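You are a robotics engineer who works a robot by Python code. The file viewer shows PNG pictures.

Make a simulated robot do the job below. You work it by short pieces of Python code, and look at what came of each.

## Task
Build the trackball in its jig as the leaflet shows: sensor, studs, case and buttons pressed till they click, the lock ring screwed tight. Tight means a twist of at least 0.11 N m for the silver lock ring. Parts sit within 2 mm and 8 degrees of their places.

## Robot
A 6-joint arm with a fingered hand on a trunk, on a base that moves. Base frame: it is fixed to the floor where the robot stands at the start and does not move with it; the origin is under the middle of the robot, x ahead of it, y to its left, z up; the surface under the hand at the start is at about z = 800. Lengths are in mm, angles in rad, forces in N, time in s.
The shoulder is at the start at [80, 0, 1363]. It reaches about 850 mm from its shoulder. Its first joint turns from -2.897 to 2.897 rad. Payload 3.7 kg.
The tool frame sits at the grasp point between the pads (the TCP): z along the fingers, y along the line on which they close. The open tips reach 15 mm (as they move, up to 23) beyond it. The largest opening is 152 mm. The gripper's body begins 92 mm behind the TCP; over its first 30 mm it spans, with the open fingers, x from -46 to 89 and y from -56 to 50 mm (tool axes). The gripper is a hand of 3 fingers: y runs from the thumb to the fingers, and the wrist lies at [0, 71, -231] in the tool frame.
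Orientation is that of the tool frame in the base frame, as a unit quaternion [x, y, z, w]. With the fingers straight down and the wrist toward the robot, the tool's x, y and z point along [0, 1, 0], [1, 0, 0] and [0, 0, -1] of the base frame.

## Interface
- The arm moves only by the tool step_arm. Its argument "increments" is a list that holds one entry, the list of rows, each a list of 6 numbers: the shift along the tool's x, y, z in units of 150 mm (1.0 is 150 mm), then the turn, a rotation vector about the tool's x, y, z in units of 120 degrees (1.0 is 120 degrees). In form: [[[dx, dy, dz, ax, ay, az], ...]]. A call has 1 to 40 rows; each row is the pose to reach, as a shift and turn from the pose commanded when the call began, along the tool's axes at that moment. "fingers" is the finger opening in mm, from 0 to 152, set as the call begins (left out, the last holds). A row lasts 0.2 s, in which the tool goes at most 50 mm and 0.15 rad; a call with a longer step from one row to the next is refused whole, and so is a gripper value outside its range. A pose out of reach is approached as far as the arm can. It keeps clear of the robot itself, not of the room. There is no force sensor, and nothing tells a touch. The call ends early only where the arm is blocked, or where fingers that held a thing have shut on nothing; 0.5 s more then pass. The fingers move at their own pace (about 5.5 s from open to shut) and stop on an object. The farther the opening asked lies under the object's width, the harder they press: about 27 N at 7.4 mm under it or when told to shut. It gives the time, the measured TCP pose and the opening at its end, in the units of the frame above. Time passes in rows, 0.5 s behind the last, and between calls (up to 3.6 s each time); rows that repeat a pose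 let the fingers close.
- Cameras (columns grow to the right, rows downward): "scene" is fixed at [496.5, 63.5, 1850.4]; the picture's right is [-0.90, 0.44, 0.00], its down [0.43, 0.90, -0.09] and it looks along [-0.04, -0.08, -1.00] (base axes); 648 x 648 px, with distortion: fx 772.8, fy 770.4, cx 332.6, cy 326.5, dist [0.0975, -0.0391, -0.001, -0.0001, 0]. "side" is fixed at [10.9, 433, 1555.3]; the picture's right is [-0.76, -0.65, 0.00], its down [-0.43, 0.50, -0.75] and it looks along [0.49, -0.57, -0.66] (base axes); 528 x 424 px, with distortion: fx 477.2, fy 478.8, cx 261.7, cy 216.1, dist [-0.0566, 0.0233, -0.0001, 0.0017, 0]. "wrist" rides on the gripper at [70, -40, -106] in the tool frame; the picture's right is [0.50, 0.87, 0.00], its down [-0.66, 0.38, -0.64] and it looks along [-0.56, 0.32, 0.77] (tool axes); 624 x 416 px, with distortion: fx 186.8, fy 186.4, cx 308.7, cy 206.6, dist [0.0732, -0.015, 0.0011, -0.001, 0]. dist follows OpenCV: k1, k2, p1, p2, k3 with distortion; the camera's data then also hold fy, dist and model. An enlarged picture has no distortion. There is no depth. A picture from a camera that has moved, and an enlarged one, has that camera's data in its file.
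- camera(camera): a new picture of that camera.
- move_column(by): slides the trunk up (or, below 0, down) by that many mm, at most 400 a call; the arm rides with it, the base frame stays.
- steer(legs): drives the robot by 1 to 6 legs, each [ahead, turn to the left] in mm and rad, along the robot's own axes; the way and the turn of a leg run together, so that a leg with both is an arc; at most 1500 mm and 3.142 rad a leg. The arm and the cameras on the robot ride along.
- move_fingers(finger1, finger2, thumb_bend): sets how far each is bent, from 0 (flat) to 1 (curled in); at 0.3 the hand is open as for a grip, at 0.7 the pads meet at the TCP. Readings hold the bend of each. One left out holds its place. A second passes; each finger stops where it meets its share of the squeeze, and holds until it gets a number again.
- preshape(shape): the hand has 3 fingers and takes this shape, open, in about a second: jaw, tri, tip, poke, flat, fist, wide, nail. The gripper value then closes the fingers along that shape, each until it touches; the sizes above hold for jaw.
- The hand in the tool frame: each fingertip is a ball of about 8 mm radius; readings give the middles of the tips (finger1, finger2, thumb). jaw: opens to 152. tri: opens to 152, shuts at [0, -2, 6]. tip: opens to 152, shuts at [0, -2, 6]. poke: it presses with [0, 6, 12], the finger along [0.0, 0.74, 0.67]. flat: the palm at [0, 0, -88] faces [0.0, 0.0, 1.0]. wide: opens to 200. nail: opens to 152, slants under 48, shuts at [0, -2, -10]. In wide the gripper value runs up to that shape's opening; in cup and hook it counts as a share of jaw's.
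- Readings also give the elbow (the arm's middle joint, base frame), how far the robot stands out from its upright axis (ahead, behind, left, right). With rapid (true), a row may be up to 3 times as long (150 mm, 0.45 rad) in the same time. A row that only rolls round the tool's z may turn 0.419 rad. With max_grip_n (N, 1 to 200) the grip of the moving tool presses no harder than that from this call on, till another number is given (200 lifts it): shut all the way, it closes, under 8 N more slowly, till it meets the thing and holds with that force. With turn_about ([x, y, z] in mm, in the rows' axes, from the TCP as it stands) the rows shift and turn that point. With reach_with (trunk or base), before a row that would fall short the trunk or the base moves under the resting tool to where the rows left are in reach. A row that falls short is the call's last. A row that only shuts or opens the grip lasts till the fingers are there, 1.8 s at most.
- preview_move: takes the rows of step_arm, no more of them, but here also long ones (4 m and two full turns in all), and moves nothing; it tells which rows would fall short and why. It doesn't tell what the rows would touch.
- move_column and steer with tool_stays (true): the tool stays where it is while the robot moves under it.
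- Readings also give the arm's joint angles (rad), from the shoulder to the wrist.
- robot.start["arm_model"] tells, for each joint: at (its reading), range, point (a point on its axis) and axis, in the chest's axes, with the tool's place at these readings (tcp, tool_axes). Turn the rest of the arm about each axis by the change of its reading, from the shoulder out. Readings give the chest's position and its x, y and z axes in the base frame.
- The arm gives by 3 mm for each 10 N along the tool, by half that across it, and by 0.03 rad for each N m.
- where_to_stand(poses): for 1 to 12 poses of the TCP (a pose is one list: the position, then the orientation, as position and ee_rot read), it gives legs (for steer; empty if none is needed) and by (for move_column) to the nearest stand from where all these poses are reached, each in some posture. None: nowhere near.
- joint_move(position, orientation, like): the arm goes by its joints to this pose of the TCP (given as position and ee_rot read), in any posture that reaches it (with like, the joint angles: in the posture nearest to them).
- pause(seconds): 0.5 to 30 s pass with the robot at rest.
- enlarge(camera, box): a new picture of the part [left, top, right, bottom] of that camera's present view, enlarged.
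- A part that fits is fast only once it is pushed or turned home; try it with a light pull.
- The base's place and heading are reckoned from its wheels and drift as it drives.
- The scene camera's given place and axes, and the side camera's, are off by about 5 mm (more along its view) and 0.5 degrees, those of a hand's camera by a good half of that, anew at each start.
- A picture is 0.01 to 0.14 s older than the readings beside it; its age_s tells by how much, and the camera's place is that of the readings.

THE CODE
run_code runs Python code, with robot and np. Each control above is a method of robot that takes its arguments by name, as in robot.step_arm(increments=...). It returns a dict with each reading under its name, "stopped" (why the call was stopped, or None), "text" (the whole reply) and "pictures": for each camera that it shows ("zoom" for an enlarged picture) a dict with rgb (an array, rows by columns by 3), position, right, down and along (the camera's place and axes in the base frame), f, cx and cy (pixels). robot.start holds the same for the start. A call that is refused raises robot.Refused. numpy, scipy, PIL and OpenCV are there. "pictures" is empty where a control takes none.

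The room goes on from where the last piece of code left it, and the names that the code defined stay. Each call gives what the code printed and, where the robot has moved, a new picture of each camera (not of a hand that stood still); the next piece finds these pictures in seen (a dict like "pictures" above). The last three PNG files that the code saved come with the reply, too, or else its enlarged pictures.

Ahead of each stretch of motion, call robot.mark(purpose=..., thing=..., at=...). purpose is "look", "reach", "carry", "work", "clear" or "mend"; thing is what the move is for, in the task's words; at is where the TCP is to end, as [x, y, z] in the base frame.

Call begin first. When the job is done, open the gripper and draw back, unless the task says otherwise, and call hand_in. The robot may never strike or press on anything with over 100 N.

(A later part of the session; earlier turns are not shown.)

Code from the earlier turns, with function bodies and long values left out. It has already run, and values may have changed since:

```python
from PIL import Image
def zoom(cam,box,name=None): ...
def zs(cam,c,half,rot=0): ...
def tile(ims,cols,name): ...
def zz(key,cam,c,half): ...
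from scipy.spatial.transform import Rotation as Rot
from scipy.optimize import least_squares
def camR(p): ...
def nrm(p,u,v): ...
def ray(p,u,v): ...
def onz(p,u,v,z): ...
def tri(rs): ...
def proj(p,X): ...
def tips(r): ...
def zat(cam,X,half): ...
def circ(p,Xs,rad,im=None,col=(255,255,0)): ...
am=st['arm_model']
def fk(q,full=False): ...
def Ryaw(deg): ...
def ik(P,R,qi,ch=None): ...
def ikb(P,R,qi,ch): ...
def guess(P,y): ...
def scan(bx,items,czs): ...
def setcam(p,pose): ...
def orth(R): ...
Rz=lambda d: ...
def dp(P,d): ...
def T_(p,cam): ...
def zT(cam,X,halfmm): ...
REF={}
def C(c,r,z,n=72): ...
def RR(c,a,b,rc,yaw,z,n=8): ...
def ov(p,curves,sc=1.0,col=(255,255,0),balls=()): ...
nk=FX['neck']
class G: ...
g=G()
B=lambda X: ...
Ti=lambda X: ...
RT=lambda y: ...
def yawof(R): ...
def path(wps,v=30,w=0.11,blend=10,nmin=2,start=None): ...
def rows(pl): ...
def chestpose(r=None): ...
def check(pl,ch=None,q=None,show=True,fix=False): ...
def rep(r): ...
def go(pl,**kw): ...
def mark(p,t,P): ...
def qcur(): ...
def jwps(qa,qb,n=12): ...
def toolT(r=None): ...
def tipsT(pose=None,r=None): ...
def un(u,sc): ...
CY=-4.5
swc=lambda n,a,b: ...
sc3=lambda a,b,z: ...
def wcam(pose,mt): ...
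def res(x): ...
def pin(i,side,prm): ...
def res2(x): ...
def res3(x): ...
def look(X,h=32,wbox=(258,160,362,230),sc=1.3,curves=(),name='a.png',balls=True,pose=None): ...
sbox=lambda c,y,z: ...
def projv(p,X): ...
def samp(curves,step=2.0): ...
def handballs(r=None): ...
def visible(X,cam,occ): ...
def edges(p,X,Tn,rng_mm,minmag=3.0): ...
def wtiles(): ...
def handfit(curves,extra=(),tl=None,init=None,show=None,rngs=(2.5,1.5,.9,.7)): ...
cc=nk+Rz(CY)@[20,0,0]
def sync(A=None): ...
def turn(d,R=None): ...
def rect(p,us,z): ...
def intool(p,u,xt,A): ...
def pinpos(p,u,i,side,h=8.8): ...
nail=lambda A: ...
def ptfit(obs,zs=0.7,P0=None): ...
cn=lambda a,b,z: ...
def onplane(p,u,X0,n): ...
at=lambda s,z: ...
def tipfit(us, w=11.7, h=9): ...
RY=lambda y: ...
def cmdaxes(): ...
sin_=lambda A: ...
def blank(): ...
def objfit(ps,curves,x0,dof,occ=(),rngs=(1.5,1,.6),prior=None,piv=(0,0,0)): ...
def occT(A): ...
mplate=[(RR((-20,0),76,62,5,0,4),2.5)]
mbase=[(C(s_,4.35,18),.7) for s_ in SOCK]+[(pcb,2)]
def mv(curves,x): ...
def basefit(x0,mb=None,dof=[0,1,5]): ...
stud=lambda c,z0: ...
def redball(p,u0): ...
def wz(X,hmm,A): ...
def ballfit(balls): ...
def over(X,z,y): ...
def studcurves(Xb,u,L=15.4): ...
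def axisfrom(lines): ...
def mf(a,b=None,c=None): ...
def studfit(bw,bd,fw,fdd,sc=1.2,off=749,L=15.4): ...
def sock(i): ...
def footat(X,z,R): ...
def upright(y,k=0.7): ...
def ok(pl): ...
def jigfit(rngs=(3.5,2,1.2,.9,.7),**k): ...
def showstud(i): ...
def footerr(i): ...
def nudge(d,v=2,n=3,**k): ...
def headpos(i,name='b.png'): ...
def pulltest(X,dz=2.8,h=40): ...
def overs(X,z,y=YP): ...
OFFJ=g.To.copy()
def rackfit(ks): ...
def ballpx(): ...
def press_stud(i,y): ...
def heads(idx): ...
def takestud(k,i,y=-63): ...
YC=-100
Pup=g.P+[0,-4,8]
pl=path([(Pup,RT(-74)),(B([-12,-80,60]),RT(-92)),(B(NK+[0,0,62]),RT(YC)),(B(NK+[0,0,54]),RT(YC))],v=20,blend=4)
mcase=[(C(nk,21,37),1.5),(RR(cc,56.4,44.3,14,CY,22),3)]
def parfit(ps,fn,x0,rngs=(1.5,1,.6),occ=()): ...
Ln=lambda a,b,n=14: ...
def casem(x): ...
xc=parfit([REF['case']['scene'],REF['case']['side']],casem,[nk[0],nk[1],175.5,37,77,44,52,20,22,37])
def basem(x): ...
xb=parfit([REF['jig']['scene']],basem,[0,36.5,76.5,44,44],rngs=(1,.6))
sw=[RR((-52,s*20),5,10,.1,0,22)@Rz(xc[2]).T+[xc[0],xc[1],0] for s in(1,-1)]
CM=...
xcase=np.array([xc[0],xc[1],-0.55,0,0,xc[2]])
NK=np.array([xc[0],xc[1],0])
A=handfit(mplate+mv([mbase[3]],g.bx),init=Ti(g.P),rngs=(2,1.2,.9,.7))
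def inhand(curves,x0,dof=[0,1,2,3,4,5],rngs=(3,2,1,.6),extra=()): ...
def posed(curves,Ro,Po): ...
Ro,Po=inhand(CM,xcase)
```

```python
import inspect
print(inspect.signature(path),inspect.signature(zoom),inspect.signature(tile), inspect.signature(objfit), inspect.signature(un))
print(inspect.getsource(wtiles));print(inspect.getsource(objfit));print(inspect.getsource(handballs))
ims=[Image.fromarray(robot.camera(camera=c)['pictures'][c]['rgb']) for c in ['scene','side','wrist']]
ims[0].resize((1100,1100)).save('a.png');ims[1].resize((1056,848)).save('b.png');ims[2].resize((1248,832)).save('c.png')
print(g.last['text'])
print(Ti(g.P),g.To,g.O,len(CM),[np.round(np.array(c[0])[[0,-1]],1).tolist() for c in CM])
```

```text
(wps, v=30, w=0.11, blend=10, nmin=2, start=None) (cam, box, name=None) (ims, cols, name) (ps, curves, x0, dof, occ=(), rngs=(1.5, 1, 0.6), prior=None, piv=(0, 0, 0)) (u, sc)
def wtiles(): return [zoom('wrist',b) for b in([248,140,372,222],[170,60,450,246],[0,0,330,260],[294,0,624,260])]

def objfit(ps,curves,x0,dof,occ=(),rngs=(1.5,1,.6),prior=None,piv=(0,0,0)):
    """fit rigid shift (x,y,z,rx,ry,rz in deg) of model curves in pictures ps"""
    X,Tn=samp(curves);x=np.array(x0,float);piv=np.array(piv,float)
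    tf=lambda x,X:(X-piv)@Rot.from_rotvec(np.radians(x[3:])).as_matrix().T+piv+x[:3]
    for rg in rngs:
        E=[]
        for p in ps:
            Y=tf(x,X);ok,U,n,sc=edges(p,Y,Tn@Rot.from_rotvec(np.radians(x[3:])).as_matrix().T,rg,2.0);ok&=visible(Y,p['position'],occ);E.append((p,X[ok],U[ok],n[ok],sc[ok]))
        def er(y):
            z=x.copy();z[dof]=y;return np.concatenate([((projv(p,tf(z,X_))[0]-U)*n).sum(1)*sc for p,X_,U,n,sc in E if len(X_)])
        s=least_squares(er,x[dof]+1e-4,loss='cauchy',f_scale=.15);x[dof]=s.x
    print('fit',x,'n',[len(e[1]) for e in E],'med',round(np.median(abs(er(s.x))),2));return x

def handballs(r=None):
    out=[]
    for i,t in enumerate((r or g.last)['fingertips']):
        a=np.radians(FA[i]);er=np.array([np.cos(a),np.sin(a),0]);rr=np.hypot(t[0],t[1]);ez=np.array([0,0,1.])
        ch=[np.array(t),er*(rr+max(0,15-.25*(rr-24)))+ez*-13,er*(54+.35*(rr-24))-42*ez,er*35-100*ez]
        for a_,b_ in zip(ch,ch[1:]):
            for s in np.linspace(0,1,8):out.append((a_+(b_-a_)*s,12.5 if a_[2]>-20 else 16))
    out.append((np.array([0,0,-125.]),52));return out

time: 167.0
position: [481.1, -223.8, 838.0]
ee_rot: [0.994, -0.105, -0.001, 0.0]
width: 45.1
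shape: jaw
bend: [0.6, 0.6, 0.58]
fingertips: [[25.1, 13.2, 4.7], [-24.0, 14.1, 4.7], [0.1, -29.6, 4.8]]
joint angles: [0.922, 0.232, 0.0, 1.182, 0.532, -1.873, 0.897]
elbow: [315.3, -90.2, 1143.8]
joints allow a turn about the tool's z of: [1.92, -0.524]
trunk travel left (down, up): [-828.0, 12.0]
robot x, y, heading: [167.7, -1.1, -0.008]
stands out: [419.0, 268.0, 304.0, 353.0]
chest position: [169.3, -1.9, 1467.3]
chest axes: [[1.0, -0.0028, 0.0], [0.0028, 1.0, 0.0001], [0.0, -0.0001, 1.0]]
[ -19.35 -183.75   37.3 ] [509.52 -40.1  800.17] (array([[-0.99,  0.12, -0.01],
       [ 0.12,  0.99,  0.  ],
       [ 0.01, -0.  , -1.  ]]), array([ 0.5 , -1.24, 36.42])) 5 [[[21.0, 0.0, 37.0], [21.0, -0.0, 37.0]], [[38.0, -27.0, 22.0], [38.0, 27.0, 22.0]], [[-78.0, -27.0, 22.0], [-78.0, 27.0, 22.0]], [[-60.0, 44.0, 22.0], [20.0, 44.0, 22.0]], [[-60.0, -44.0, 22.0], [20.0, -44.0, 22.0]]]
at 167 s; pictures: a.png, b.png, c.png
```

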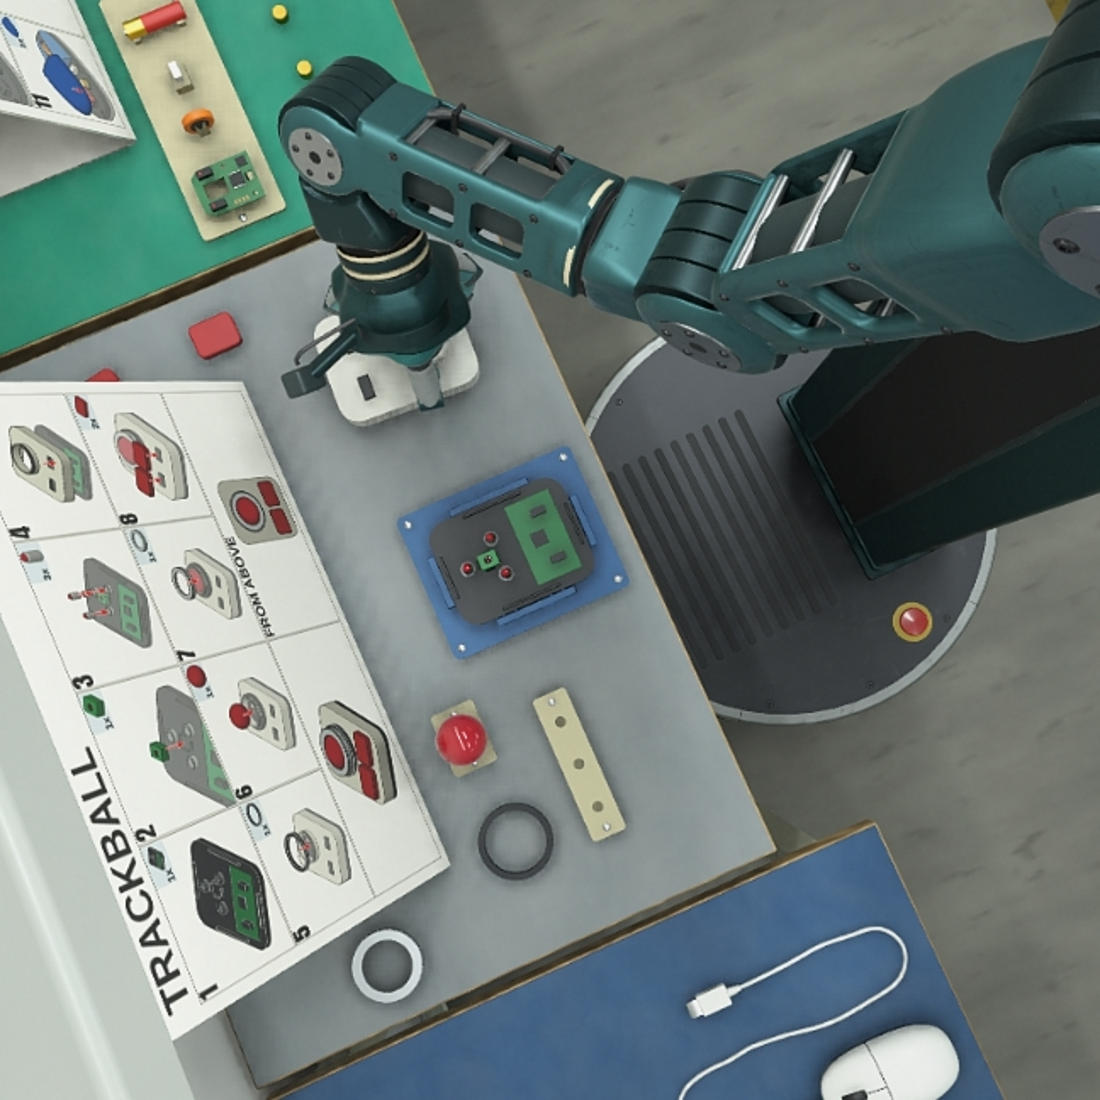

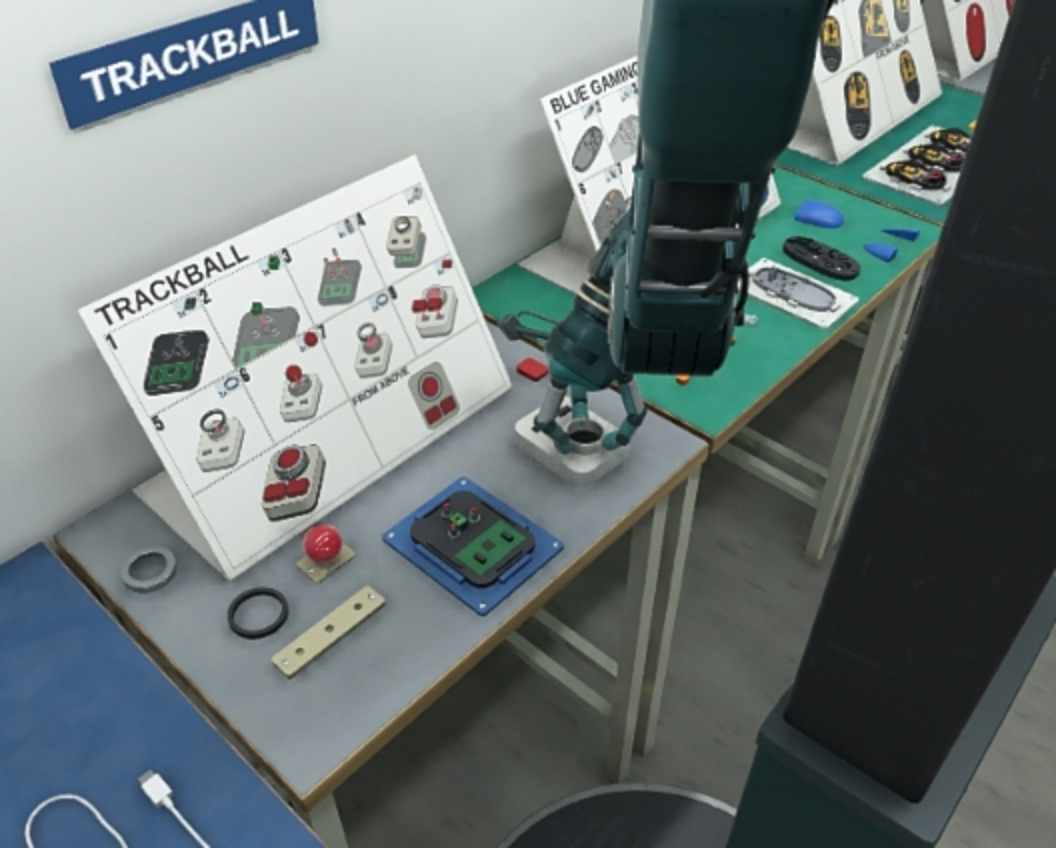

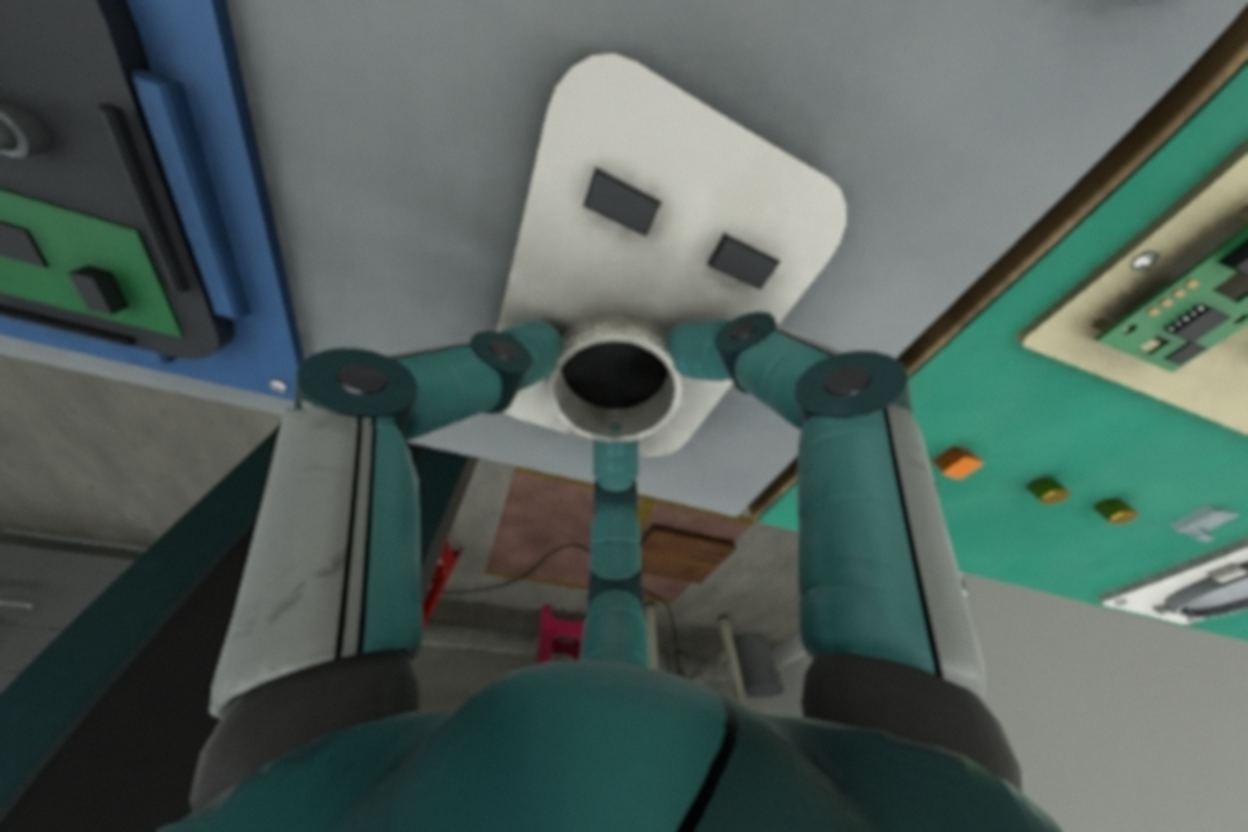

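```python
def tilt(R,deg,az):
    # lean the top of the hand toward azimuth az (T frame)
    a=np.radians(az);ax=g.TR@np.array([-np.sin(a),np.cos(a),0]);return Rot.from_rotvec(ax*np.radians(deg)).as_matrix()@R
wp=[(B([-19.3,-183.7,62]),g.R),
    (B([-19,-170,84]),tilt(RT(-75),6,-25)),
    (B([-17,-150,92]),tilt(RT(-45),13,-25)),
    (B([-14,-120,95]),tilt(RT(-15),15,-20)),
    (B([-10,-85,95]),tilt(RT(15),14,-15)),
    (B([-6,-45,93]),tilt(RT(45),9,-12)),
    (B([-2,-12,88]),tilt(RT(70),3,-10)),
    (B([0,0,82]),RT(83.5))]
pl=path(wp,v=25,w=0.12)
print(len(pl));check(pl);print(robot.preview_move(increments=rows(pl))['text'])
```

```text
30
[ -19.33 -183.69   46.17] -100 tilt 0.0 [ 0.92  0.22  1.24  0.54 -1.91  0.92] 0.0 0.1
[ -19.28 -182.54   62.28] -98 tilt 0.5 [ 0.91  0.22  1.3   0.54 -1.98  0.93] 0.0 0.03
[ -19.2  -179.16   69.29] -92 tilt 2.0 [ 0.89  0.24  1.29  0.51 -2.06  0.88] 0.0 -0.05
[ -19.12 -175.55   75.08] -85 tilt 3.6 [ 0.86  0.27  1.27  0.46 -2.12  0.81] 0.0 -0.12
[ -19.04 -171.93   80.8 ] -79 tilt 5.2 [ 0.83  0.29  1.25  0.42 -2.19  0.73] 0.0 -0.18
[ -18.79 -167.96   84.7 ] -72 tilt 6.7 [ 0.8   0.31  1.22  0.36 -2.24  0.64] 0.0 -0.23
[ -18.36 -163.58   86.57] -66 tilt 8.2 [ 0.77  0.34  1.17  0.31 -2.28  0.55] 0.0 -0.27
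[ -17.92 -159.19   88.32] -59 tilt 9.8 [ 0.74  0.36  1.13  0.24 -2.31  0.44] 0.0 -0.31
[ -17.48 -154.79   90.08] -53 tilt 11.3 [ 0.7   0.38  1.09  0.18 -2.34  0.34] 0.0 -0.33
[ -17.01 -150.11   91.71] -46 tilt 12.7 [ 0.67  0.4   1.06  0.1  -2.36  0.23] 0.0 -0.36
[ -16.38 -143.83   92.61] -39 tilt 13.4 [ 0.63  0.4   1.05  0.03 -2.38  0.11] 0.0 -0.37
[ -15.71 -137.06   93.29] -32 tilt 13.9 [ 0.6   0.4   1.06 -0.04 -2.39 -0.01] 0.0 -0.38
[ -15.03 -130.28   93.97] -25 tilt 14.4 [ 0.56  0.39  1.07 -0.12 -2.4  -0.12] 0.0 -0.39
[ -14.35 -123.48   94.64] -18 tilt 14.8 [ 0.52  0.38  1.08 -0.19 -2.4  -0.24] 0.0 -0.39
[ -13.56 -116.15   94.98] -11 tilt 14.9 [ 0.48  0.36  1.11 -0.26 -2.4  -0.36] 0.0 -0.39
[ -12.66 -108.25   95.  ] -4 tilt 14.7 [ 0.44  0.34  1.14 -0.33 -2.39 -0.47] 0.0 -0.38
[ -11.75 -100.33   95.  ] 2 tilt 14.5 [ 0.4   0.32  1.18 -0.39 -2.38 -0.58] 0.0 -0.37
[-10.85 -92.4   95.  ] 9 tilt 14.3 [ 0.36  0.3   1.22 -0.44 -2.36 -0.69] 0.0 -0.35
[ -9.94 -84.28  94.91] 16 tilt 13.8 [ 0.32  0.27  1.26 -0.49 -2.34 -0.79] 0.0 -0.33
[ -9.05 -75.5   94.52] 23 tilt 12.8 [ 0.27  0.24  1.32 -0.53 -2.31 -0.88] 0.0 -0.3
[ -8.16 -66.59  94.08] 29 tilt 11.7 [ 0.23  0.21  1.38 -0.57 -2.27 -0.97] 0.0 -0.27
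[ -7.27 -57.67  93.63] 36 tilt 10.6 [ 0.18  0.17  1.43 -0.6  -2.24 -1.04] 0.0 -0.23
[ -6.37 -48.76  93.16] 43 tilt 9.5 [ 0.14  0.14  1.48 -0.62 -2.2  -1.11] 0.0 -0.19
[ -5.39 -39.97  92.23] 49 tilt 8.1 [ 0.1   0.11  1.54 -0.63 -2.15 -1.18] 0.0 -0.14
[ -4.34 -31.28  90.92] 56 tilt 6.5 [ 0.05  0.07  1.58 -0.65 -2.09 -1.23] 0.0 -0.09
[ -3.28 -22.59  89.6 ] 62 tilt 4.9 [ 0.01  0.04  1.63 -0.66 -2.04 -1.28] 0.0 -0.03
[ -2.24 -14.12  88.17] 69 tilt 3.4 [-0.04  0.    1.67 -0.67 -1.98 -1.32] 0.0 0.03
[-1.24 -7.43 85.7 ] 75 tilt 1.9 [-0.08 -0.03  1.7  -0.68 -1.91 -1.37] 0.0 0.1
[-0.36 -2.16 83.08] 81 tilt 0.5 [-0.11 -0.06  1.73 -0.69 -1.84 -1.41] 0.0 0.17
[-0. -0. 82.] 84 tilt 0.0 [-0.12 -0.08  1.74 -0.69 -1.81 -1.42] 0.0 0.2
would fall short: row 3, 4, 5, 6, 7, 8, 9, 10, 11, 12, 13, 14, 15, 16, 17, 18, 19, 20, 21, 22, 23, 24, 25, 26, 27, 28, 29, 30 (row 3: joint 5 at its end (1 is at the shoulder); short by 5.0 mm and 0.052 rad; another posture of the arm reaches the last pose; with reach_with the robot looks for a place from which the rows are in reach)
fingertips at the last pose, as now bent (base frame): [[486.0, -24.0, 877.0], [534.0, -31.0, 877.0], [504.0, -70.0, 877.0]]
at 167 s; pictures: scene, wrist, side
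```

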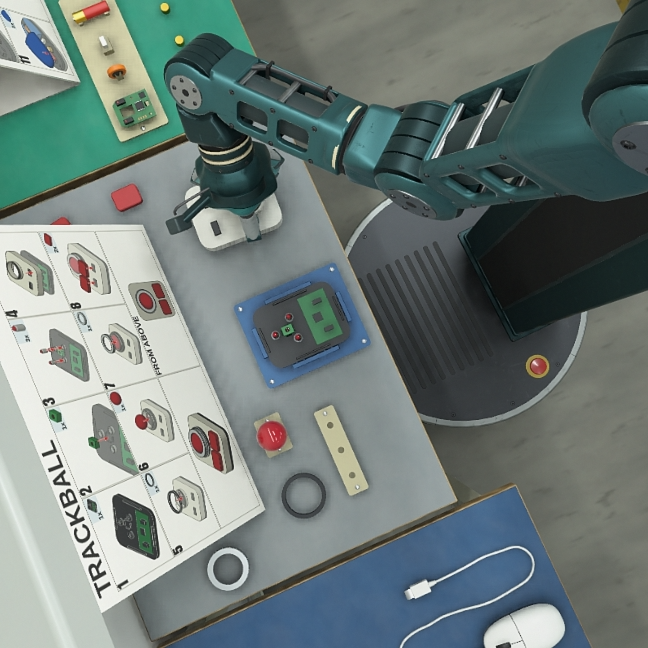

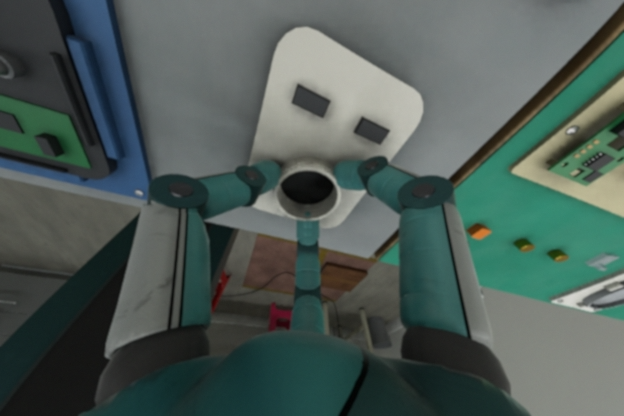

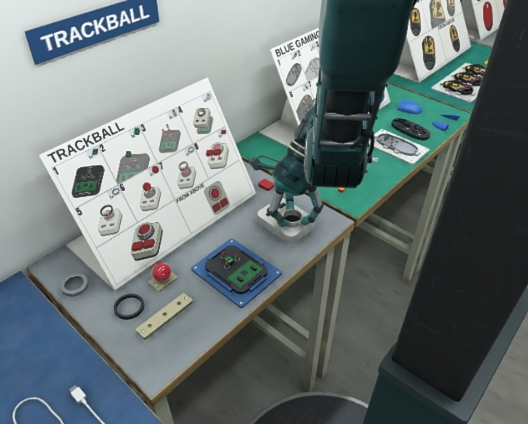

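```python
wp=[(B([-19.3,-183.7,58]),g.R),
    (B([-19,-170,80]),tilt(RT(-75),-8,-40)),
    (B([-17,-150,90]),tilt(RT(-45),-13,-28)),
    (B([-14,-120,93]),tilt(RT(-15),-15,-18)),
    (B([-10,-85,93]),tilt(RT(15),-14,-5)),
    (B([-6,-45,91]),tilt(RT(45),-9,5)),
    (B([-2,-12,87]),tilt(RT(70),-3,10)),
    (B([0,0,82]),RT(83.5))]
pl=path(wp,v=25,w=0.12)
print(len(pl));check(pl);print(robot.preview_move(increments=rows(pl))['text'])
# lowest corner of the case on the way
cor=np.array([[x,y,0] for x in(-78,38) for y in(-44,44)],float)
for P,R in pl[::2]:
    X=np.array([Ti(P+R@(g.O[0]@c+g.O[1])) for c in cor]);print(np.round(X).astype(int).tolist())
```

```text
30
[ -19.33 -183.64   45.84] -100 tilt 0.1 [ 0.92  0.22  1.24  0.54 -1.91  0.92] 0.0 0.1
[ -19.27 -182.13   59.72] -97 tilt 0.9 [ 0.91  0.2   1.32  0.53 -1.97  0.91] 0.0 0.04
[ -19.19 -178.73   65.98] -91 tilt 2.9 [ 0.89  0.18  1.38  0.5  -2.01  0.83] 0.0 -0.01
[ -19.11 -175.22   71.61] -85 tilt 5.0 [ 0.87  0.16  1.43  0.45 -2.05  0.74] 0.0 -0.05
[ -19.03 -171.69   77.17] -78 tilt 7.0 [ 0.85  0.14  1.49  0.41 -2.09  0.64] 0.0 -0.08
[ -18.77 -167.71   81.06] -72 tilt 8.6 [ 0.83  0.12  1.53  0.36 -2.12  0.54] 0.0 -0.11
[ -18.33 -163.29   83.35] -65 tilt 9.8 [ 0.8   0.11  1.56  0.3  -2.14  0.44] 0.0 -0.14
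[ -17.89 -158.86   85.57] -59 tilt 10.9 [ 0.77  0.09  1.59  0.24 -2.16  0.33] 0.0 -0.15
[ -17.44 -154.42   87.79] -52 tilt 12.0 [ 0.75  0.08  1.62  0.18 -2.17  0.23] 0.0 -0.17
[ -16.96 -149.61   89.75] -45 tilt 12.9 [ 0.72  0.06  1.64  0.12 -2.18  0.12] 0.0 -0.17
[ -16.32 -143.23   90.68] -39 tilt 13.5 [ 0.69  0.05  1.67  0.06 -2.18  0.02] 0.0 -0.18
[ -15.65 -136.48   91.35] -32 tilt 14.0 [ 0.65  0.03  1.69 -0.   -2.18 -0.08] 0.0 -0.17
[ -14.97 -129.74   92.03] -25 tilt 14.4 [ 0.61  0.02  1.71 -0.06 -2.17 -0.17] 0.0 -0.16
[ -14.29 -122.95   92.68] -18 tilt 14.8 [ 0.57 -0.    1.73 -0.12 -2.16 -0.27] 0.0 -0.15
[ -13.49 -115.58   92.99] -11 tilt 14.9 [ 0.53 -0.01  1.75 -0.17 -2.15 -0.36] 0.0 -0.14
[ -12.59 -107.7    93.  ] -4 tilt 14.8 [ 0.49 -0.03  1.76 -0.23 -2.13 -0.45] 0.0 -0.12
[-11.69 -99.81  93.  ] 3 tilt 14.5 [ 0.45 -0.04  1.78 -0.28 -2.11 -0.53] 0.0 -0.1
[-10.79 -91.91  93.  ] 10 tilt 14.3 [ 0.4  -0.05  1.79 -0.32 -2.09 -0.61] 0.0 -0.08
[ -9.89 -83.79  92.9 ] 16 tilt 13.8 [ 0.36 -0.06  1.8  -0.37 -2.07 -0.69] 0.0 -0.06
[ -9.   -75.02  92.5 ] 23 tilt 12.8 [ 0.31 -0.07  1.8  -0.41 -2.05 -0.77] 0.0 -0.04
[ -8.11 -66.14  92.06] 30 tilt 11.7 [ 0.26 -0.07  1.8  -0.45 -2.03 -0.84] 0.0 -0.03
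[ -7.23 -57.27  91.61] 36 tilt 10.6 [ 0.2  -0.08  1.8  -0.49 -2.01 -0.91] 0.0 -0.01
[ -6.33 -48.4   91.15] 43 tilt 9.4 [ 0.15 -0.08  1.8  -0.53 -1.99 -0.98] 0.0 0.02
[ -5.35 -39.67  90.35] 49 tilt 8.0 [ 0.1  -0.08  1.79 -0.56 -1.97 -1.05] 0.0 0.04
[ -4.31 -31.03  89.31] 56 tilt 6.5 [ 0.05 -0.08  1.78 -0.6  -1.95 -1.12] 0.0 0.06
[ -3.26 -22.4   88.26] 62 tilt 4.9 [ 0.   -0.08  1.77 -0.63 -1.93 -1.19] 0.0 0.08
[ -2.22 -14.    87.1 ] 69 tilt 3.3 [-0.04 -0.08  1.76 -0.65 -1.9  -1.25] 0.0 0.11
[-1.23 -7.38 85.06] 75 tilt 1.8 [-0.08 -0.08  1.75 -0.67 -1.86 -1.33] 0.0 0.14
[-0.36 -2.15 82.89] 81 tilt 0.5 [-0.11 -0.08  1.74 -0.69 -1.83 -1.39] 0.0 0.18
[-0.  0. 82.] 84 tilt 0.0 [-0.12 -0.08  1.74 -0.69 -1.81 -1.42] 0.0 0.2
would fall short: row 4, 5, 6, 7, 8, 9, 10, 11, 12, 13, 14, 15, 16, 17, 18, 19, 20, 21, 22, 23, 24, 25, 26, 27, 28, 29, 30 (row 4: joint 5 at its end (1 is at the shoulder); short by 7.0 mm and 0.105 rad; another posture of the arm reaches the last pose; with reach_with the robot looks for a place from which the rows are in reach)
fingertips at the last pose, as now bent (base frame): [[486.0, -24.0, 877.0], [534.0, -31.0, 877.0], [504.0, -70.0, 877.0]]
[[62, -143, 10], [57, -231, 11], [-54, -137, 9], [-59, -224, 9]]
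[[56, -127, 31], [64, -215, 35], [-60, -139, 26], [-51, -226, 30]]
[[44, -107, 42], [72, -190, 51], [-65, -144, 33], [-38, -227, 43]]
[[30, -87, 46], [75, -161, 60], [-68, -149, 37], [-23, -223, 51]]
[[13, -71, 48], [74, -132, 66], [-68, -153, 41], [-8, -215, 58]]
[[-5, -57, 47], [68, -102, 68], [-65, -156, 43], [7, -201, 64]]
[[-24, -45, 45], [57, -71, 67], [-60, -155, 46], [21, -181, 68]]
[[-42, -37, 43], [43, -43, 65], [-51, -152, 48], [34, -158, 70]]
[[-58, -31, 41], [27, -17, 62], [-40, -146, 50], [44, -131, 71]]
[[-71, -29, 40], [8, 5, 59], [-28, -136, 52], [51, -102, 70]]
[[-82, -29, 40], [-12, 23, 55], [-15, -123, 53], [55, -71, 68]]
[[-88, -31, 42], [-32, 36, 52], [-2, -107, 54], [55, -40, 64]]
[[-90, -34, 44], [-50, 44, 50], [12, -88, 53], [52, -10, 59]]
[[-88, -37, 46], [-65, 48, 49], [25, -67, 51], [47, 18, 53]]
[[-80, -44, 47], [-77, 44, 47], [36, -49, 46], [39, 39, 47]]
at 167 s; pictures: scene, wrist, side
```

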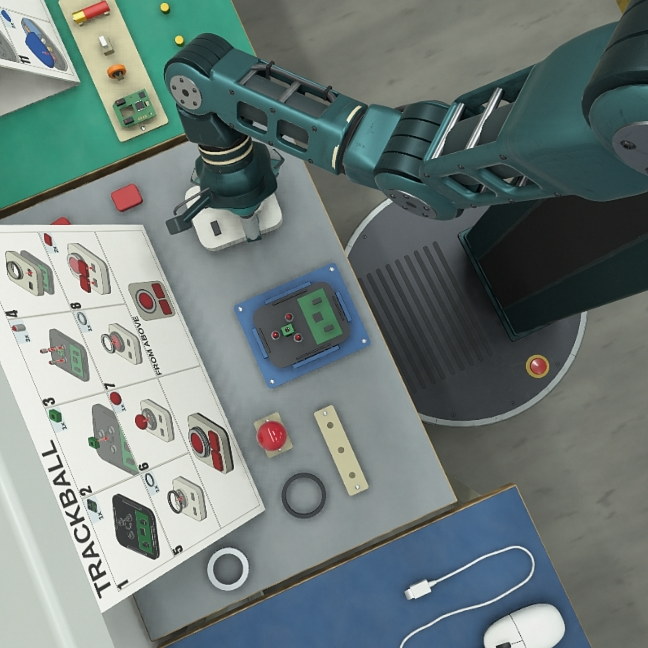

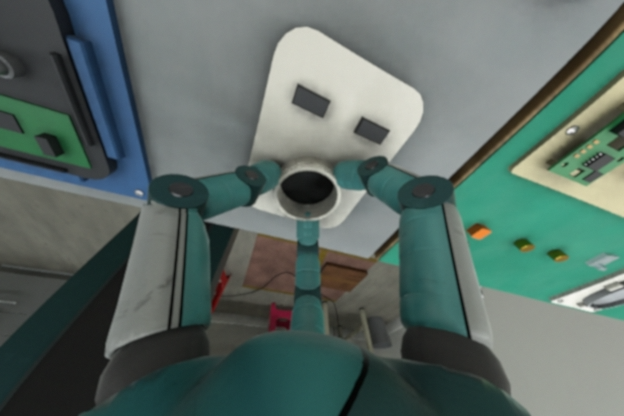

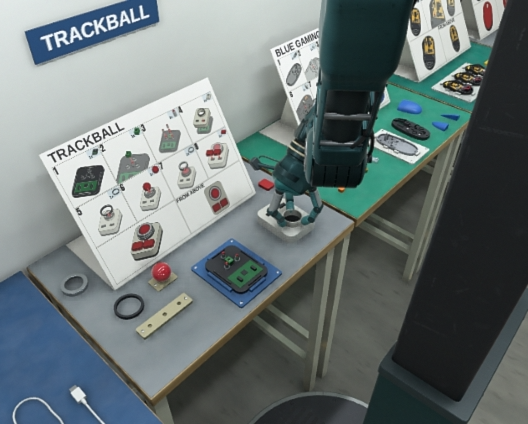

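```python
c,A=chestpose();q0=np.array(g.last['joint angles'])
def q5(X,R,q=None):
    q,e,m=ikb(A.T@(B(X)-c),A.T@R,np.array([0.6,0.2,0,1.3,0,-2.0,0]) if q is None else q,np.zeros(3));return q[5] if e<1e-3 else np.nan
for tl_ in (-30,-20,-10,0,10,20,30):
    print('tilt',tl_)
    for z in (45,60,75,90):
        print('  z',z,[round(q5([x,-150,z],tilt(RT(-30),tl_,-30)),2) for x in(-100,-60,-20,20,60,100)])
print(Ti(c))
```

```text
tilt -30
  z 45 [np.float64(-1.55), np.float64(-1.57), np.float64(-1.59), np.float64(-1.59), np.float64(-1.57), np.float64(-1.54)]
  z 60 [nan, np.float64(-1.63), np.float64(-1.65), np.float64(-1.65), np.float64(-1.63), np.float64(-1.6)]
  z 75 [nan, nan, np.float64(-1.7), np.float64(-1.7), np.float64(-1.69), np.float64(-1.66)]
  z 90 [nan, nan, np.float64(-1.76), np.float64(-1.76), np.float64(-1.75), np.float64(-1.72)]
tilt -20
  z 45 [np.float64(-1.76), np.float64(-1.78), np.float64(-1.78), np.float64(-1.77), np.float64(-1.73), np.float64(-1.68)]
  z 60 [np.float64(-1.82), np.float64(-1.84), np.float64(-1.84), np.float64(-1.83), np.float64(-1.8), np.float64(-1.74)]
  z 75 [nan, np.float64(-1.89), np.float64(-1.9), np.float64(-1.88), np.float64(-1.85), np.float64(-1.81)]
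  z 90 [nan, np.float64(-1.95), np.float64(-1.95), np.float64(-1.94), np.float64(-1.91), np.float64(-1.86)]
tilt -10
  z 45 [np.float64(-1.93), np.float64(-1.94), np.float64(-1.93), np.float64(-1.89), np.float64(-1.84), np.float64(-1.74)]
  z 60 [np.float64(-1.99), np.float64(-2.0), np.float64(-1.99), np.float64(-1.95), np.float64(-1.9), np.float64(-1.82)]
  z 75 [nan, np.float64(-2.05), np.float64(-2.04), np.float64(-2.01), np.float64(-1.96), np.float64(-1.89)]
  z 90 [nan, nan, np.float64(-2.1), np.float64(-2.07), np.float64(-2.02), np.float64(-1.95)]
tilt 0
  z 45 [nan, np.float64(-0.79), np.float64(-0.92), np.float64(-1.95), np.float64(-1.84), nan]
  z 60 [nan, nan, np.float64(-0.89), np.float64(-1.04), np.float64(-1.93), np.float64(-1.7)]
  z 75 [nan, nan, np.float64(-0.87), np.float64(-1.01), np.float64(-2.0), np.float64(-1.85)]
  z 90 [nan, nan, nan, np.float64(-0.99), np.float64(-2.07), np.float64(-1.94)]
tilt 10
  z 45 [np.float64(-1.02), np.float64(-1.15), np.float64(-1.31), np.float64(-1.56), nan, nan]
  z 60 [np.float64(-0.99), np.float64(-1.12), np.float64(-1.27), np.float64(-1.47), nan, nan]
  z 75 [nan, np.float64(-1.1), np.float64(-1.24), np.float64(-1.42), nan, nan]
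  z 90 [nan, np.float64(-1.07), np.float64(-1.21), np.float64(-1.38), np.float64(-1.63), nan]
tilt 20
  z 45 [np.float64(-1.4), np.float64(-1.6), nan, nan, nan, nan]
  z 60 [np.float64(-1.36), np.float64(-1.53), nan, nan, nan, nan]
  z 75 [np.float64(-1.33), np.float64(-1.48), np.float64(-1.7), nan, nan, nan]
  z 90 [np.float64(-1.3), np.float64(-1.44), np.float64(-1.63), nan, nan, nan]
tilt 30
  z 45 [nan, nan, nan, nan, nan, nan]
  z 60 [np.float64(-1.88), nan, nan, nan, nan, nan]
  z 75 [np.float64(-1.76), nan, nan, nan, nan, nan]
  z 90 [np.float64(-1.69), np.float64(-1.98), nan, nan, nan, nan]
[-341.39   25.71  667.13]
at 167 s; pictures: none, as the robot has not moved
```

```python
wp=[(B([-19.3,-183.7,52]),g.R),
    (B([-8,-178,60]),tilt(RT(-75),-8,-45)),
    (B([6,-168,64]),tilt(RT(-45),-12,-33)),
    (B([16,-152,66]),tilt(RT(-15),-12,-20)),
    (B([20,-128,72]),tilt(RT(15),-10,-5)),
    (B([16,-90,81]),tilt(RT(45),-6,5)),
    (B([7,-35,84]),tilt(RT(72),-1,10)),
    (B([0,0,80]),RT(83.5))]
pl=path(wp,v=25,w=0.12)
print(len(pl));check(pl);print(robot.preview_move(increments=rows(pl))['text'])
gx,gy=np.meshgrid(np.linspace(-78,38,30),np.linspace(-44,44,23));bot=np.c_[gx.ravel(),gy.ravel(),0*gx.ravel()]
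def hmap(X):
    h=np.zeros(len(X));x,y=X[:,0],X[:,1]
    h[(abs(x+20)<80)&(abs(y)<66)]=5;h[(abs(x+20)<68)&(abs(y)<54)]=18;h[np.hypot(x,y)<26]=32
    h[(x>118)&(y>-220)&(y<205)]=200;h[np.hypot(x-128,y+257)<28]=9
    return h
print([int((lambda X:(X[:,2]-hmap(X)).min())(((bot@g.O[0].T+g.O[1])@R.T+P-g.To)@g.TR)) for P,R in pl])
```

```text
30
[ -19.12 -183.62   44.62] -100 tilt 0.1 [ 1.32 -0.04  0.37  1.54 -0.81  1.75] 0.0 0.34
[ -17.4  -182.74   53.1 ] -96 tilt 1.4 [ 1.31 -0.    0.32  1.52 -0.78  1.71] 0.0 0.29
[ -14.57 -181.31   55.35] -90 tilt 3.4 [ 1.28  0.01  0.29  1.47 -0.75  1.65] 0.0 0.26
[ -11.71 -179.87   57.37] -83 tilt 5.4 [ 1.26  0.02  0.26  1.42 -0.72  1.6 ] 0.0 0.23
[  -8.84 -178.38   59.33] -77 tilt 7.3 [ 1.24  0.04  0.24  1.37 -0.68  1.55] 0.001 0.21
[  -5.83 -176.45   60.61] -71 tilt 8.7 [ 1.21  0.04  0.24  1.3  -0.67  1.52] 0.008 0.21
[  -2.75 -174.25   61.5 ] -64 tilt 9.6 [ 1.19  0.04  0.24  1.23 -0.67  1.5 ] 0.011 0.21
[   0.33 -172.05   62.38] -57 tilt 10.5 [ 1.16  0.04  0.24  1.15 -0.66  1.48] 0.014 0.21
[   3.41 -169.84   63.26] -51 tilt 11.3 [ 1.13  0.05  0.24  1.08 -0.65  1.46] 0.019 0.21
[   6.27 -167.29   64.03] -44 tilt 11.9 [ 1.11  0.05  0.24  1.   -0.64  1.44] 0.022 0.21
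[   8.58 -163.87   64.52] -37 tilt 12.1 [ 1.08  0.05  0.24  0.93 -0.64  1.42] 0.024 0.21
[  10.81 -160.31   64.96] -31 tilt 12.1 [ 1.05  0.05  0.24  0.85 -0.64  1.41] 0.026 0.21
[  13.03 -156.75   65.41] -24 tilt 12.1 [ 1.02  0.05  0.24  0.78 -0.64  1.39] 0.028 0.21
[  15.19 -153.1    65.9 ] -17 tilt 12.0 [ 0.99  0.05  0.24  0.7  -0.64  1.38] 0.031 0.21
[  16.58 -148.43   66.9 ] -10 tilt 11.8 [ 0.96  0.05  0.24  0.62 -0.64  1.36] 0.037 0.21
[  17.48 -143.13   68.22] -4 tilt 11.3 [ 0.93  0.05  0.24  0.55 -0.65  1.35] 0.044 0.21
[  18.37 -137.8    69.55] 3 tilt 10.9 [ 0.9   0.04  0.24  0.48 -0.65  1.33] 0.052 0.21
[  19.25 -132.47   70.88] 10 tilt 10.4 [ 0.87  0.04  0.24  0.41 -0.65  1.31] 0.06 0.21
[  19.69 -126.38   72.38] 16 tilt 9.8 [ 0.84  0.04  0.24  0.34 -0.65  1.29] 0.07 0.21
[  18.98 -118.32   74.29] 23 tilt 9.0 [ 0.8   0.04  0.24  0.28 -0.66  1.28] 0.083 0.21
[  18.1  -109.97   76.27] 30 tilt 8.2 [ 0.76  0.03  0.24  0.22 -0.67  1.26] 0.096 0.21
[  17.22 -101.61   78.25] 36 tilt 7.3 [ 0.72  0.03  0.24  0.16 -0.68  1.24] 0.11 0.21
[ 16.29 -93.07  80.18] 43 tilt 6.4 [ 0.67  0.02  0.24  0.1  -0.69  1.22] 0.123 0.21
[ 14.66 -81.82  81.43] 49 tilt 5.3 [ 0.62  0.01  0.24  0.05 -0.7   1.21] 0.136 0.21
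[ 12.5  -68.58  82.17] 56 tilt 4.1 [ 0.56  0.    0.24  0.01 -0.7   1.19] 0.148 0.21
[ 10.32 -55.28  82.89] 62 tilt 2.9 [ 0.5  -0.    0.24 -0.03 -0.71  1.17] 0.158 0.21
[  8.1  -41.84  83.56] 69 tilt 1.7 [ 0.44 -0.01  0.24 -0.07 -0.72  1.15] 0.168 0.21
[  5.04 -25.25  82.83] 75 tilt 0.7 [ 0.37 -0.02  0.24 -0.1  -0.72  1.13] 0.177 0.21
[ 1.48 -7.42 80.85] 81 tilt 0.2 [ 0.29 -0.04  0.24 -0.12 -0.72  1.13] 0.185 0.21
[ 0. -0. 80.] 84 tilt 0.0 [ 0.26 -0.04  0.24 -0.13 -0.72  1.13] 0.187 0.21
would fall short: row 6, 7, 8, 9, 10, 11, 12, 13, 14, 15, 16, 17, 18, 19, 20, 21, 22, 29 (row 6: joint 5 at its end (1 is at the shoulder); short by 3.0 mm and 0.052 rad; another posture of the arm reaches the last pose; with reach_with the robot looks for a place from which the rows are in reach)
fingertips at the last pose, as now bent (base frame): [[486.0, -24.0, 875.0], [534.0, -31.0, 875.0], [504.0, -70.0, 875.0]]
[7, 14, 15, 15, 15, 15, 16, 16, 17, 17, 18, 19, 19, 18, 19, 20, 20, 14, 13, 14, 7, 7, 9, 11, 12, 13, 14, 14, 12, 11]
at 167 s; pictures: scene, wrist, side
```

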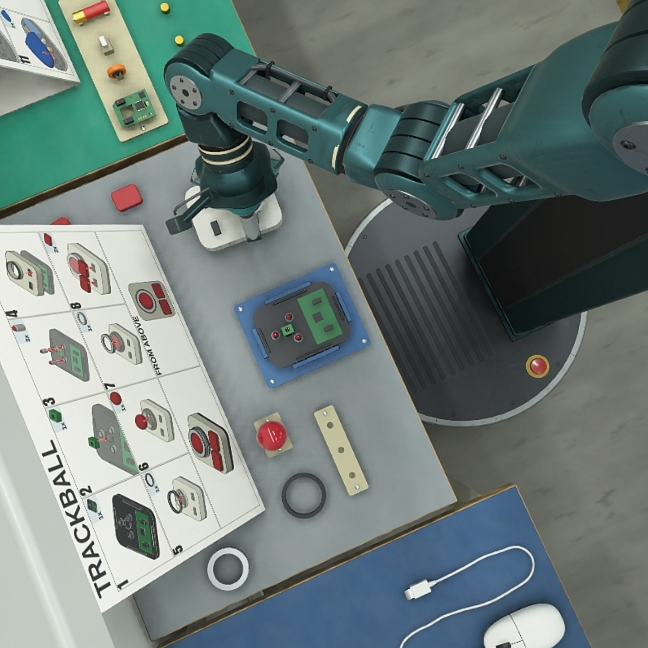

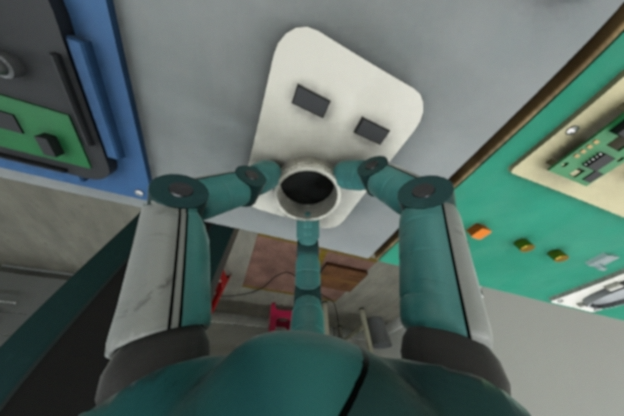

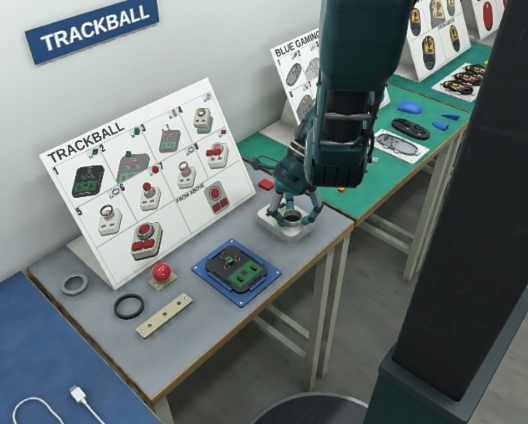

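```python
q0=np.array(am['at'])
print(fk(np.array(g.last['joint angles']))[0]+np.array(g.last['chest position']),g.last['position'])
def q5(X,R,q=None,ch=None):
    c,A=chestpose();c=c if ch is None else np.array(ch,float)
    q,e,m=ikb(A.T@(B(X)-c),A.T@R,np.array([0.6,0.2,0,1.3,0,-2.0,0]) if q is None else q,np.zeros(3));return float(round(q[5],2)) if e<1e-3 else np.nan
for tl_ in (-30,-20,-10,0,10,20,30):
    print('tilt',tl_)
    for z in (45,60,75,90):
        print('  z',z,[q5([x,-150,z],tilt(RT(-30),tl_,-30)) for x in(-100,-60,-20,20,60,100)])
```

```text
[ 484.18 -223.88  837.29] [481.1, -223.8, 838.0]
tilt -30
  z 45 [-1.67, -1.69, -1.71, -1.71, -1.69, -1.66]
  z 60 [-1.73, -1.75, -1.77, -1.77, -1.75, -1.72]
  z 75 [-1.78, -1.81, -1.82, -1.82, -1.81, -1.78]
  z 90 [-1.84, -1.86, -1.88, -1.88, -1.87, -1.84]
tilt -20
  z 45 [-1.88, -1.9, -1.9, -1.89, -1.85, -1.8]
  z 60 [-1.94, -1.96, -1.96, -1.95, -1.91, -1.86]
  z 75 [-2.0, -2.01, -2.02, -2.0, -1.97, -1.93]
  z 90 [-2.05, -2.07, -2.07, -2.06, -2.03, -1.98]
tilt -10
  z 45 [-2.05, -2.06, -2.05, -2.01, -1.96, -1.86]
  z 60 [-2.11, -2.12, -2.1, -2.07, -2.02, -1.94]
  z 75 [-2.17, -2.17, -2.16, -2.13, -2.08, -2.01]
  z 90 [-2.22, -2.23, -2.22, -2.19, -2.14, -2.07]
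tilt 0
  z 45 [-2.18, -2.17, -2.14, -2.07, -1.96, nan]
  z 60 [-2.24, -2.23, -2.2, -2.14, -2.05, -1.82]
  z 75 [-2.3, -2.29, -2.26, -2.21, -2.12, -1.97]
  z 90 [-2.35, -2.35, -2.32, -2.27, -2.19, -2.06]
tilt 10
  z 45 [-2.26, -2.22, -2.15, -1.98, nan, nan]
  z 60 [-2.32, -2.29, -2.23, -2.11, nan, nan]
  z 75 [-2.38, -2.35, -2.3, -2.2, nan, nan]
  z 90 [-2.44, -2.41, -2.37, -2.28, -2.11, nan]
tilt 20
  z 45 [-2.26, -2.16, nan, nan, nan, nan]
  z 60 [-2.34, -2.26, nan, nan, nan, nan]
  z 75 [-2.41, -2.35, -2.21, nan, nan, nan]
  z 90 [-2.47, -2.42, -2.32, nan, nan, nan]
tilt 30
  z 45 [nan, nan, nan, nan, nan, nan]
  z 60 [-2.18, nan, nan, nan, nan, nan]
  z 75 [-2.34, nan, nan, nan, nan, nan]
  z 90 [-2.44, -2.24, nan, nan, nan, nan]
at 167 s; pictures: none, as the robot has not moved
```

```python
from scipy.optimize import minimize
def mintilt(X,y,lim=-1.965,qi=None,ch=None):
    c,A=chestpose();c=c if ch is None else np.array(ch,float)
    qi=np.array([0.5,0.1,0,1.5,0,-1.9,-np.radians(y+20)*.7]) if qi is None else qi
    Rf=lambda t:Rot.from_rotvec(np.radians([t[0],t[1],0])).as_matrix()@RT(y)
    f=lambda t:ikb(A.T@(B(X)-c),A.T@Rf(t),qi,np.zeros(3))[0][5]
    if f([0,0])>lim:return RT(y)
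    d=B(X)-c-[80,0,0];a=np.arctan2(d[1],d[0]);best=None
    for da in np.radians([-40,-20,0,20,40]):
        u=np.array([np.sin(a+da),-np.cos(a+da)]);lo,hi=0,40
        if f(u*hi)<lim:continue
        for k in range(8):
            m=(lo+hi)/2
            if f(u*m)>lim:hi=m
            else:lo=m
        if best is None or hi<best[0]:best=(hi,u)
    return Rf(best[0]*best[1])
W=[([-19.3,-183.7,51],-100),([-14,-181,60],-85),([-6,-176,66],-65),([2,-170,70],-45),([9,-161,73],-25),([14,-150,76],-5),([17,-134,80],15),([17,-110,85],35),([13,-75,87],55),([6,-30,85],73),([0,0,79],83.5)]
wp=[(B(X),mintilt(X,y,-1.955)) for X,y in W]
pl=path(wp,v=25,w=0.12,blend=14)
print(len(pl));check(pl);print(robot.preview_move(increments=rows(pl))['text'])
print([int((lambda X:(X[:,2]-hmap(X)).min())(((bot@g.O[0].T+g.O[1])@R.T+P-g.To)@g.TR)) for P,R in pl]);blank()
```

```text
30
[ -19.05 -183.59   43.62] -99 tilt 0.5 [ 0.92  0.22  1.23  0.53 -1.9   0.9 ] 0.0 0.11
[ -17.77 -182.92   52.91] -96 tilt 2.7 [ 0.9   0.19  1.31  0.51 -1.93  0.88] 0.0 0.07
[ -15.76 -181.89   56.97] -90 tilt 6.1 [ 0.87  0.16  1.38  0.46 -1.95  0.8 ] 0.0 0.06
[ -13.56 -180.69   60.01] -84 tilt 9.5 [ 0.84  0.13  1.44  0.4  -1.96  0.72] 0.0 0.05
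[ -11.12 -179.2    62.15] -78 tilt 12.4 [ 0.8   0.11  1.48  0.34 -1.96  0.64] 0.0 0.05
[  -8.6  -177.62   64.04] -72 tilt 15.1 [ 0.76  0.09  1.52  0.27 -1.96  0.56] 0.0 0.05
[  -6.06 -175.96   65.82] -66 tilt 17.6 [ 0.73  0.07  1.55  0.21 -1.96  0.47] 0.0 0.05
[  -3.41 -174.06   67.29] -59 tilt 19.1 [ 0.72  0.06  1.57  0.17 -1.96  0.36] 0.0 0.05
[  -0.74 -172.04   68.63] -52 tilt 20.4 [ 0.71  0.04  1.59  0.13 -1.96  0.24] 0.0 0.05
[   1.89 -169.81   69.91] -46 tilt 21.5 [ 0.7   0.04  1.6   0.08 -1.96  0.12] 0.0 0.05
[   4.36 -166.95   71.01] -38 tilt 21.9 [ 0.67  0.03  1.61  0.02 -1.96  0.03] 0.0 0.05
[   6.76 -163.86   72.05] -31 tilt 22.2 [ 0.64  0.03  1.62 -0.05 -1.96 -0.06] 0.0 0.05
[   8.99 -160.6    73.07] -24 tilt 22.1 [ 0.61  0.03  1.62 -0.1  -1.96 -0.15] 0.0 0.05
[  10.81 -157.     74.09] -17 tilt 21.5 [ 0.6   0.03  1.62 -0.15 -1.96 -0.27] 0.0 0.05
[  12.5  -153.27   75.11] -10 tilt 20.7 [ 0.6   0.04  1.62 -0.18 -1.96 -0.4 ] 0.0 0.05
[  14.   -149.11   76.21] -4 tilt 19.6 [ 0.58  0.04  1.62 -0.22 -1.96 -0.51] 0.0 0.05
[  15.11 -144.06   77.48] 3 tilt 18.1 [ 0.55  0.05  1.62 -0.28 -1.96 -0.6 ] 0.0 0.05
[  16.1  -138.71   78.82] 10 tilt 16.3 [ 0.51  0.05  1.62 -0.34 -1.96 -0.68] 0.0 0.05
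[  16.83 -132.73   80.23] 16 tilt 14.4 [ 0.46  0.05  1.62 -0.4  -1.96 -0.77] 0.0 0.05
[  16.99 -125.39   81.79] 23 tilt 12.1 [ 0.42  0.06  1.62 -0.46 -1.96 -0.85] 0.0 0.05
[  16.99 -117.61   83.4 ] 29 tilt 9.8 [ 0.38  0.06  1.61 -0.51 -1.96 -0.93] 0.0 0.05
[  16.7  -109.08   84.8 ] 35 tilt 7.5 [ 0.33  0.06  1.61 -0.55 -1.95 -1.02] 0.0 0.05
[ 15.69 -98.58  85.64] 42 tilt 5.1 [ 0.28  0.06  1.61 -0.59 -1.95 -1.1 ] 0.0 0.06
[ 14.41 -87.34  86.29] 48 tilt 2.7 [ 0.23  0.06  1.61 -0.63 -1.95 -1.18] 0.0 0.06
[ 12.89 -75.1   86.69] 54 tilt 0.7 [ 0.18  0.05  1.61 -0.66 -1.93 -1.25] 0.0 0.07
[ 10.59 -59.55  86.3 ] 61 tilt 0.0 [ 0.12  0.02  1.64 -0.67 -1.91 -1.3 ] 0.0 0.1
[  7.91 -42.44  85.47] 68 tilt 0.0 [ 0.05 -0.01  1.68 -0.68 -1.88 -1.35] 0.0 0.13
[  4.8  -24.44  83.58] 75 tilt 0.0 [-0.02 -0.04  1.7  -0.69 -1.85 -1.38] 0.0 0.16
[ 1.44 -7.2  80.43] 81 tilt 0.0 [-0.09 -0.07  1.72 -0.69 -1.81 -1.41] 0.0 0.19
[ 0.  0. 79.] 84 tilt 0.0 [-0.12 -0.08  1.72 -0.69 -1.8  -1.41] 0.0 0.21
would fall short: row 29 (row 29: joint 5 at its end (1 is at the shoulder); short by 17.0 mm and 5.864 rad; another posture of the arm reaches the last pose; with reach_with the robot looks for a place from which the rows are in reach)
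fingertips at the last pose, as now bent (base frame): [[486.0, -24.0, 874.0], [534.0, -31.0, 874.0], [504.0, -70.0, 874.0]]
[6, 13, 14, 14, 15, 15, 16, 17, 17, 18, 18, 16, 15, 17, 19, 20, 22, 23, 22, 21, 21, 13, 15, 17, 18, 18, 17, 14, 11, 10]
at 167 s; pictures: scene, wrist, side, a.png
```

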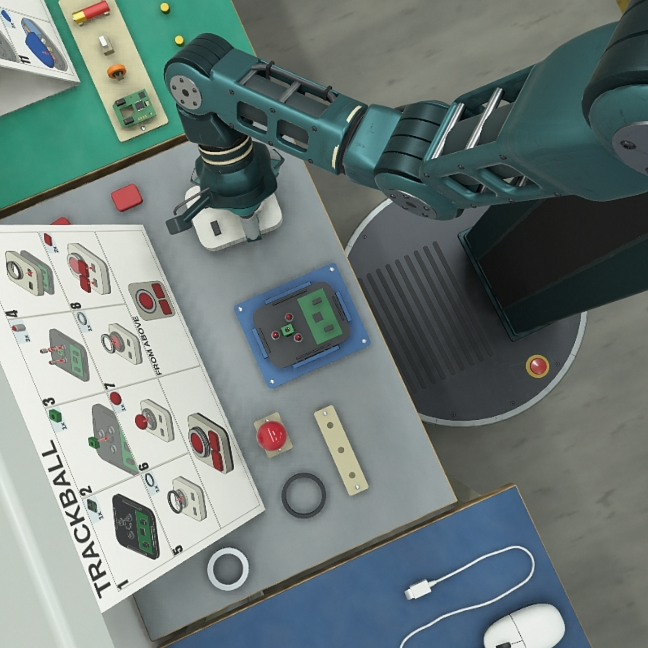

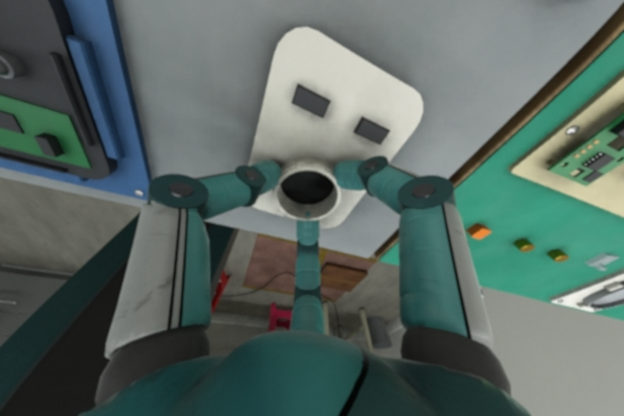

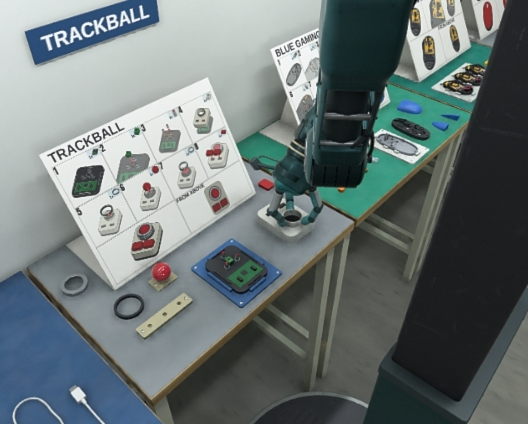

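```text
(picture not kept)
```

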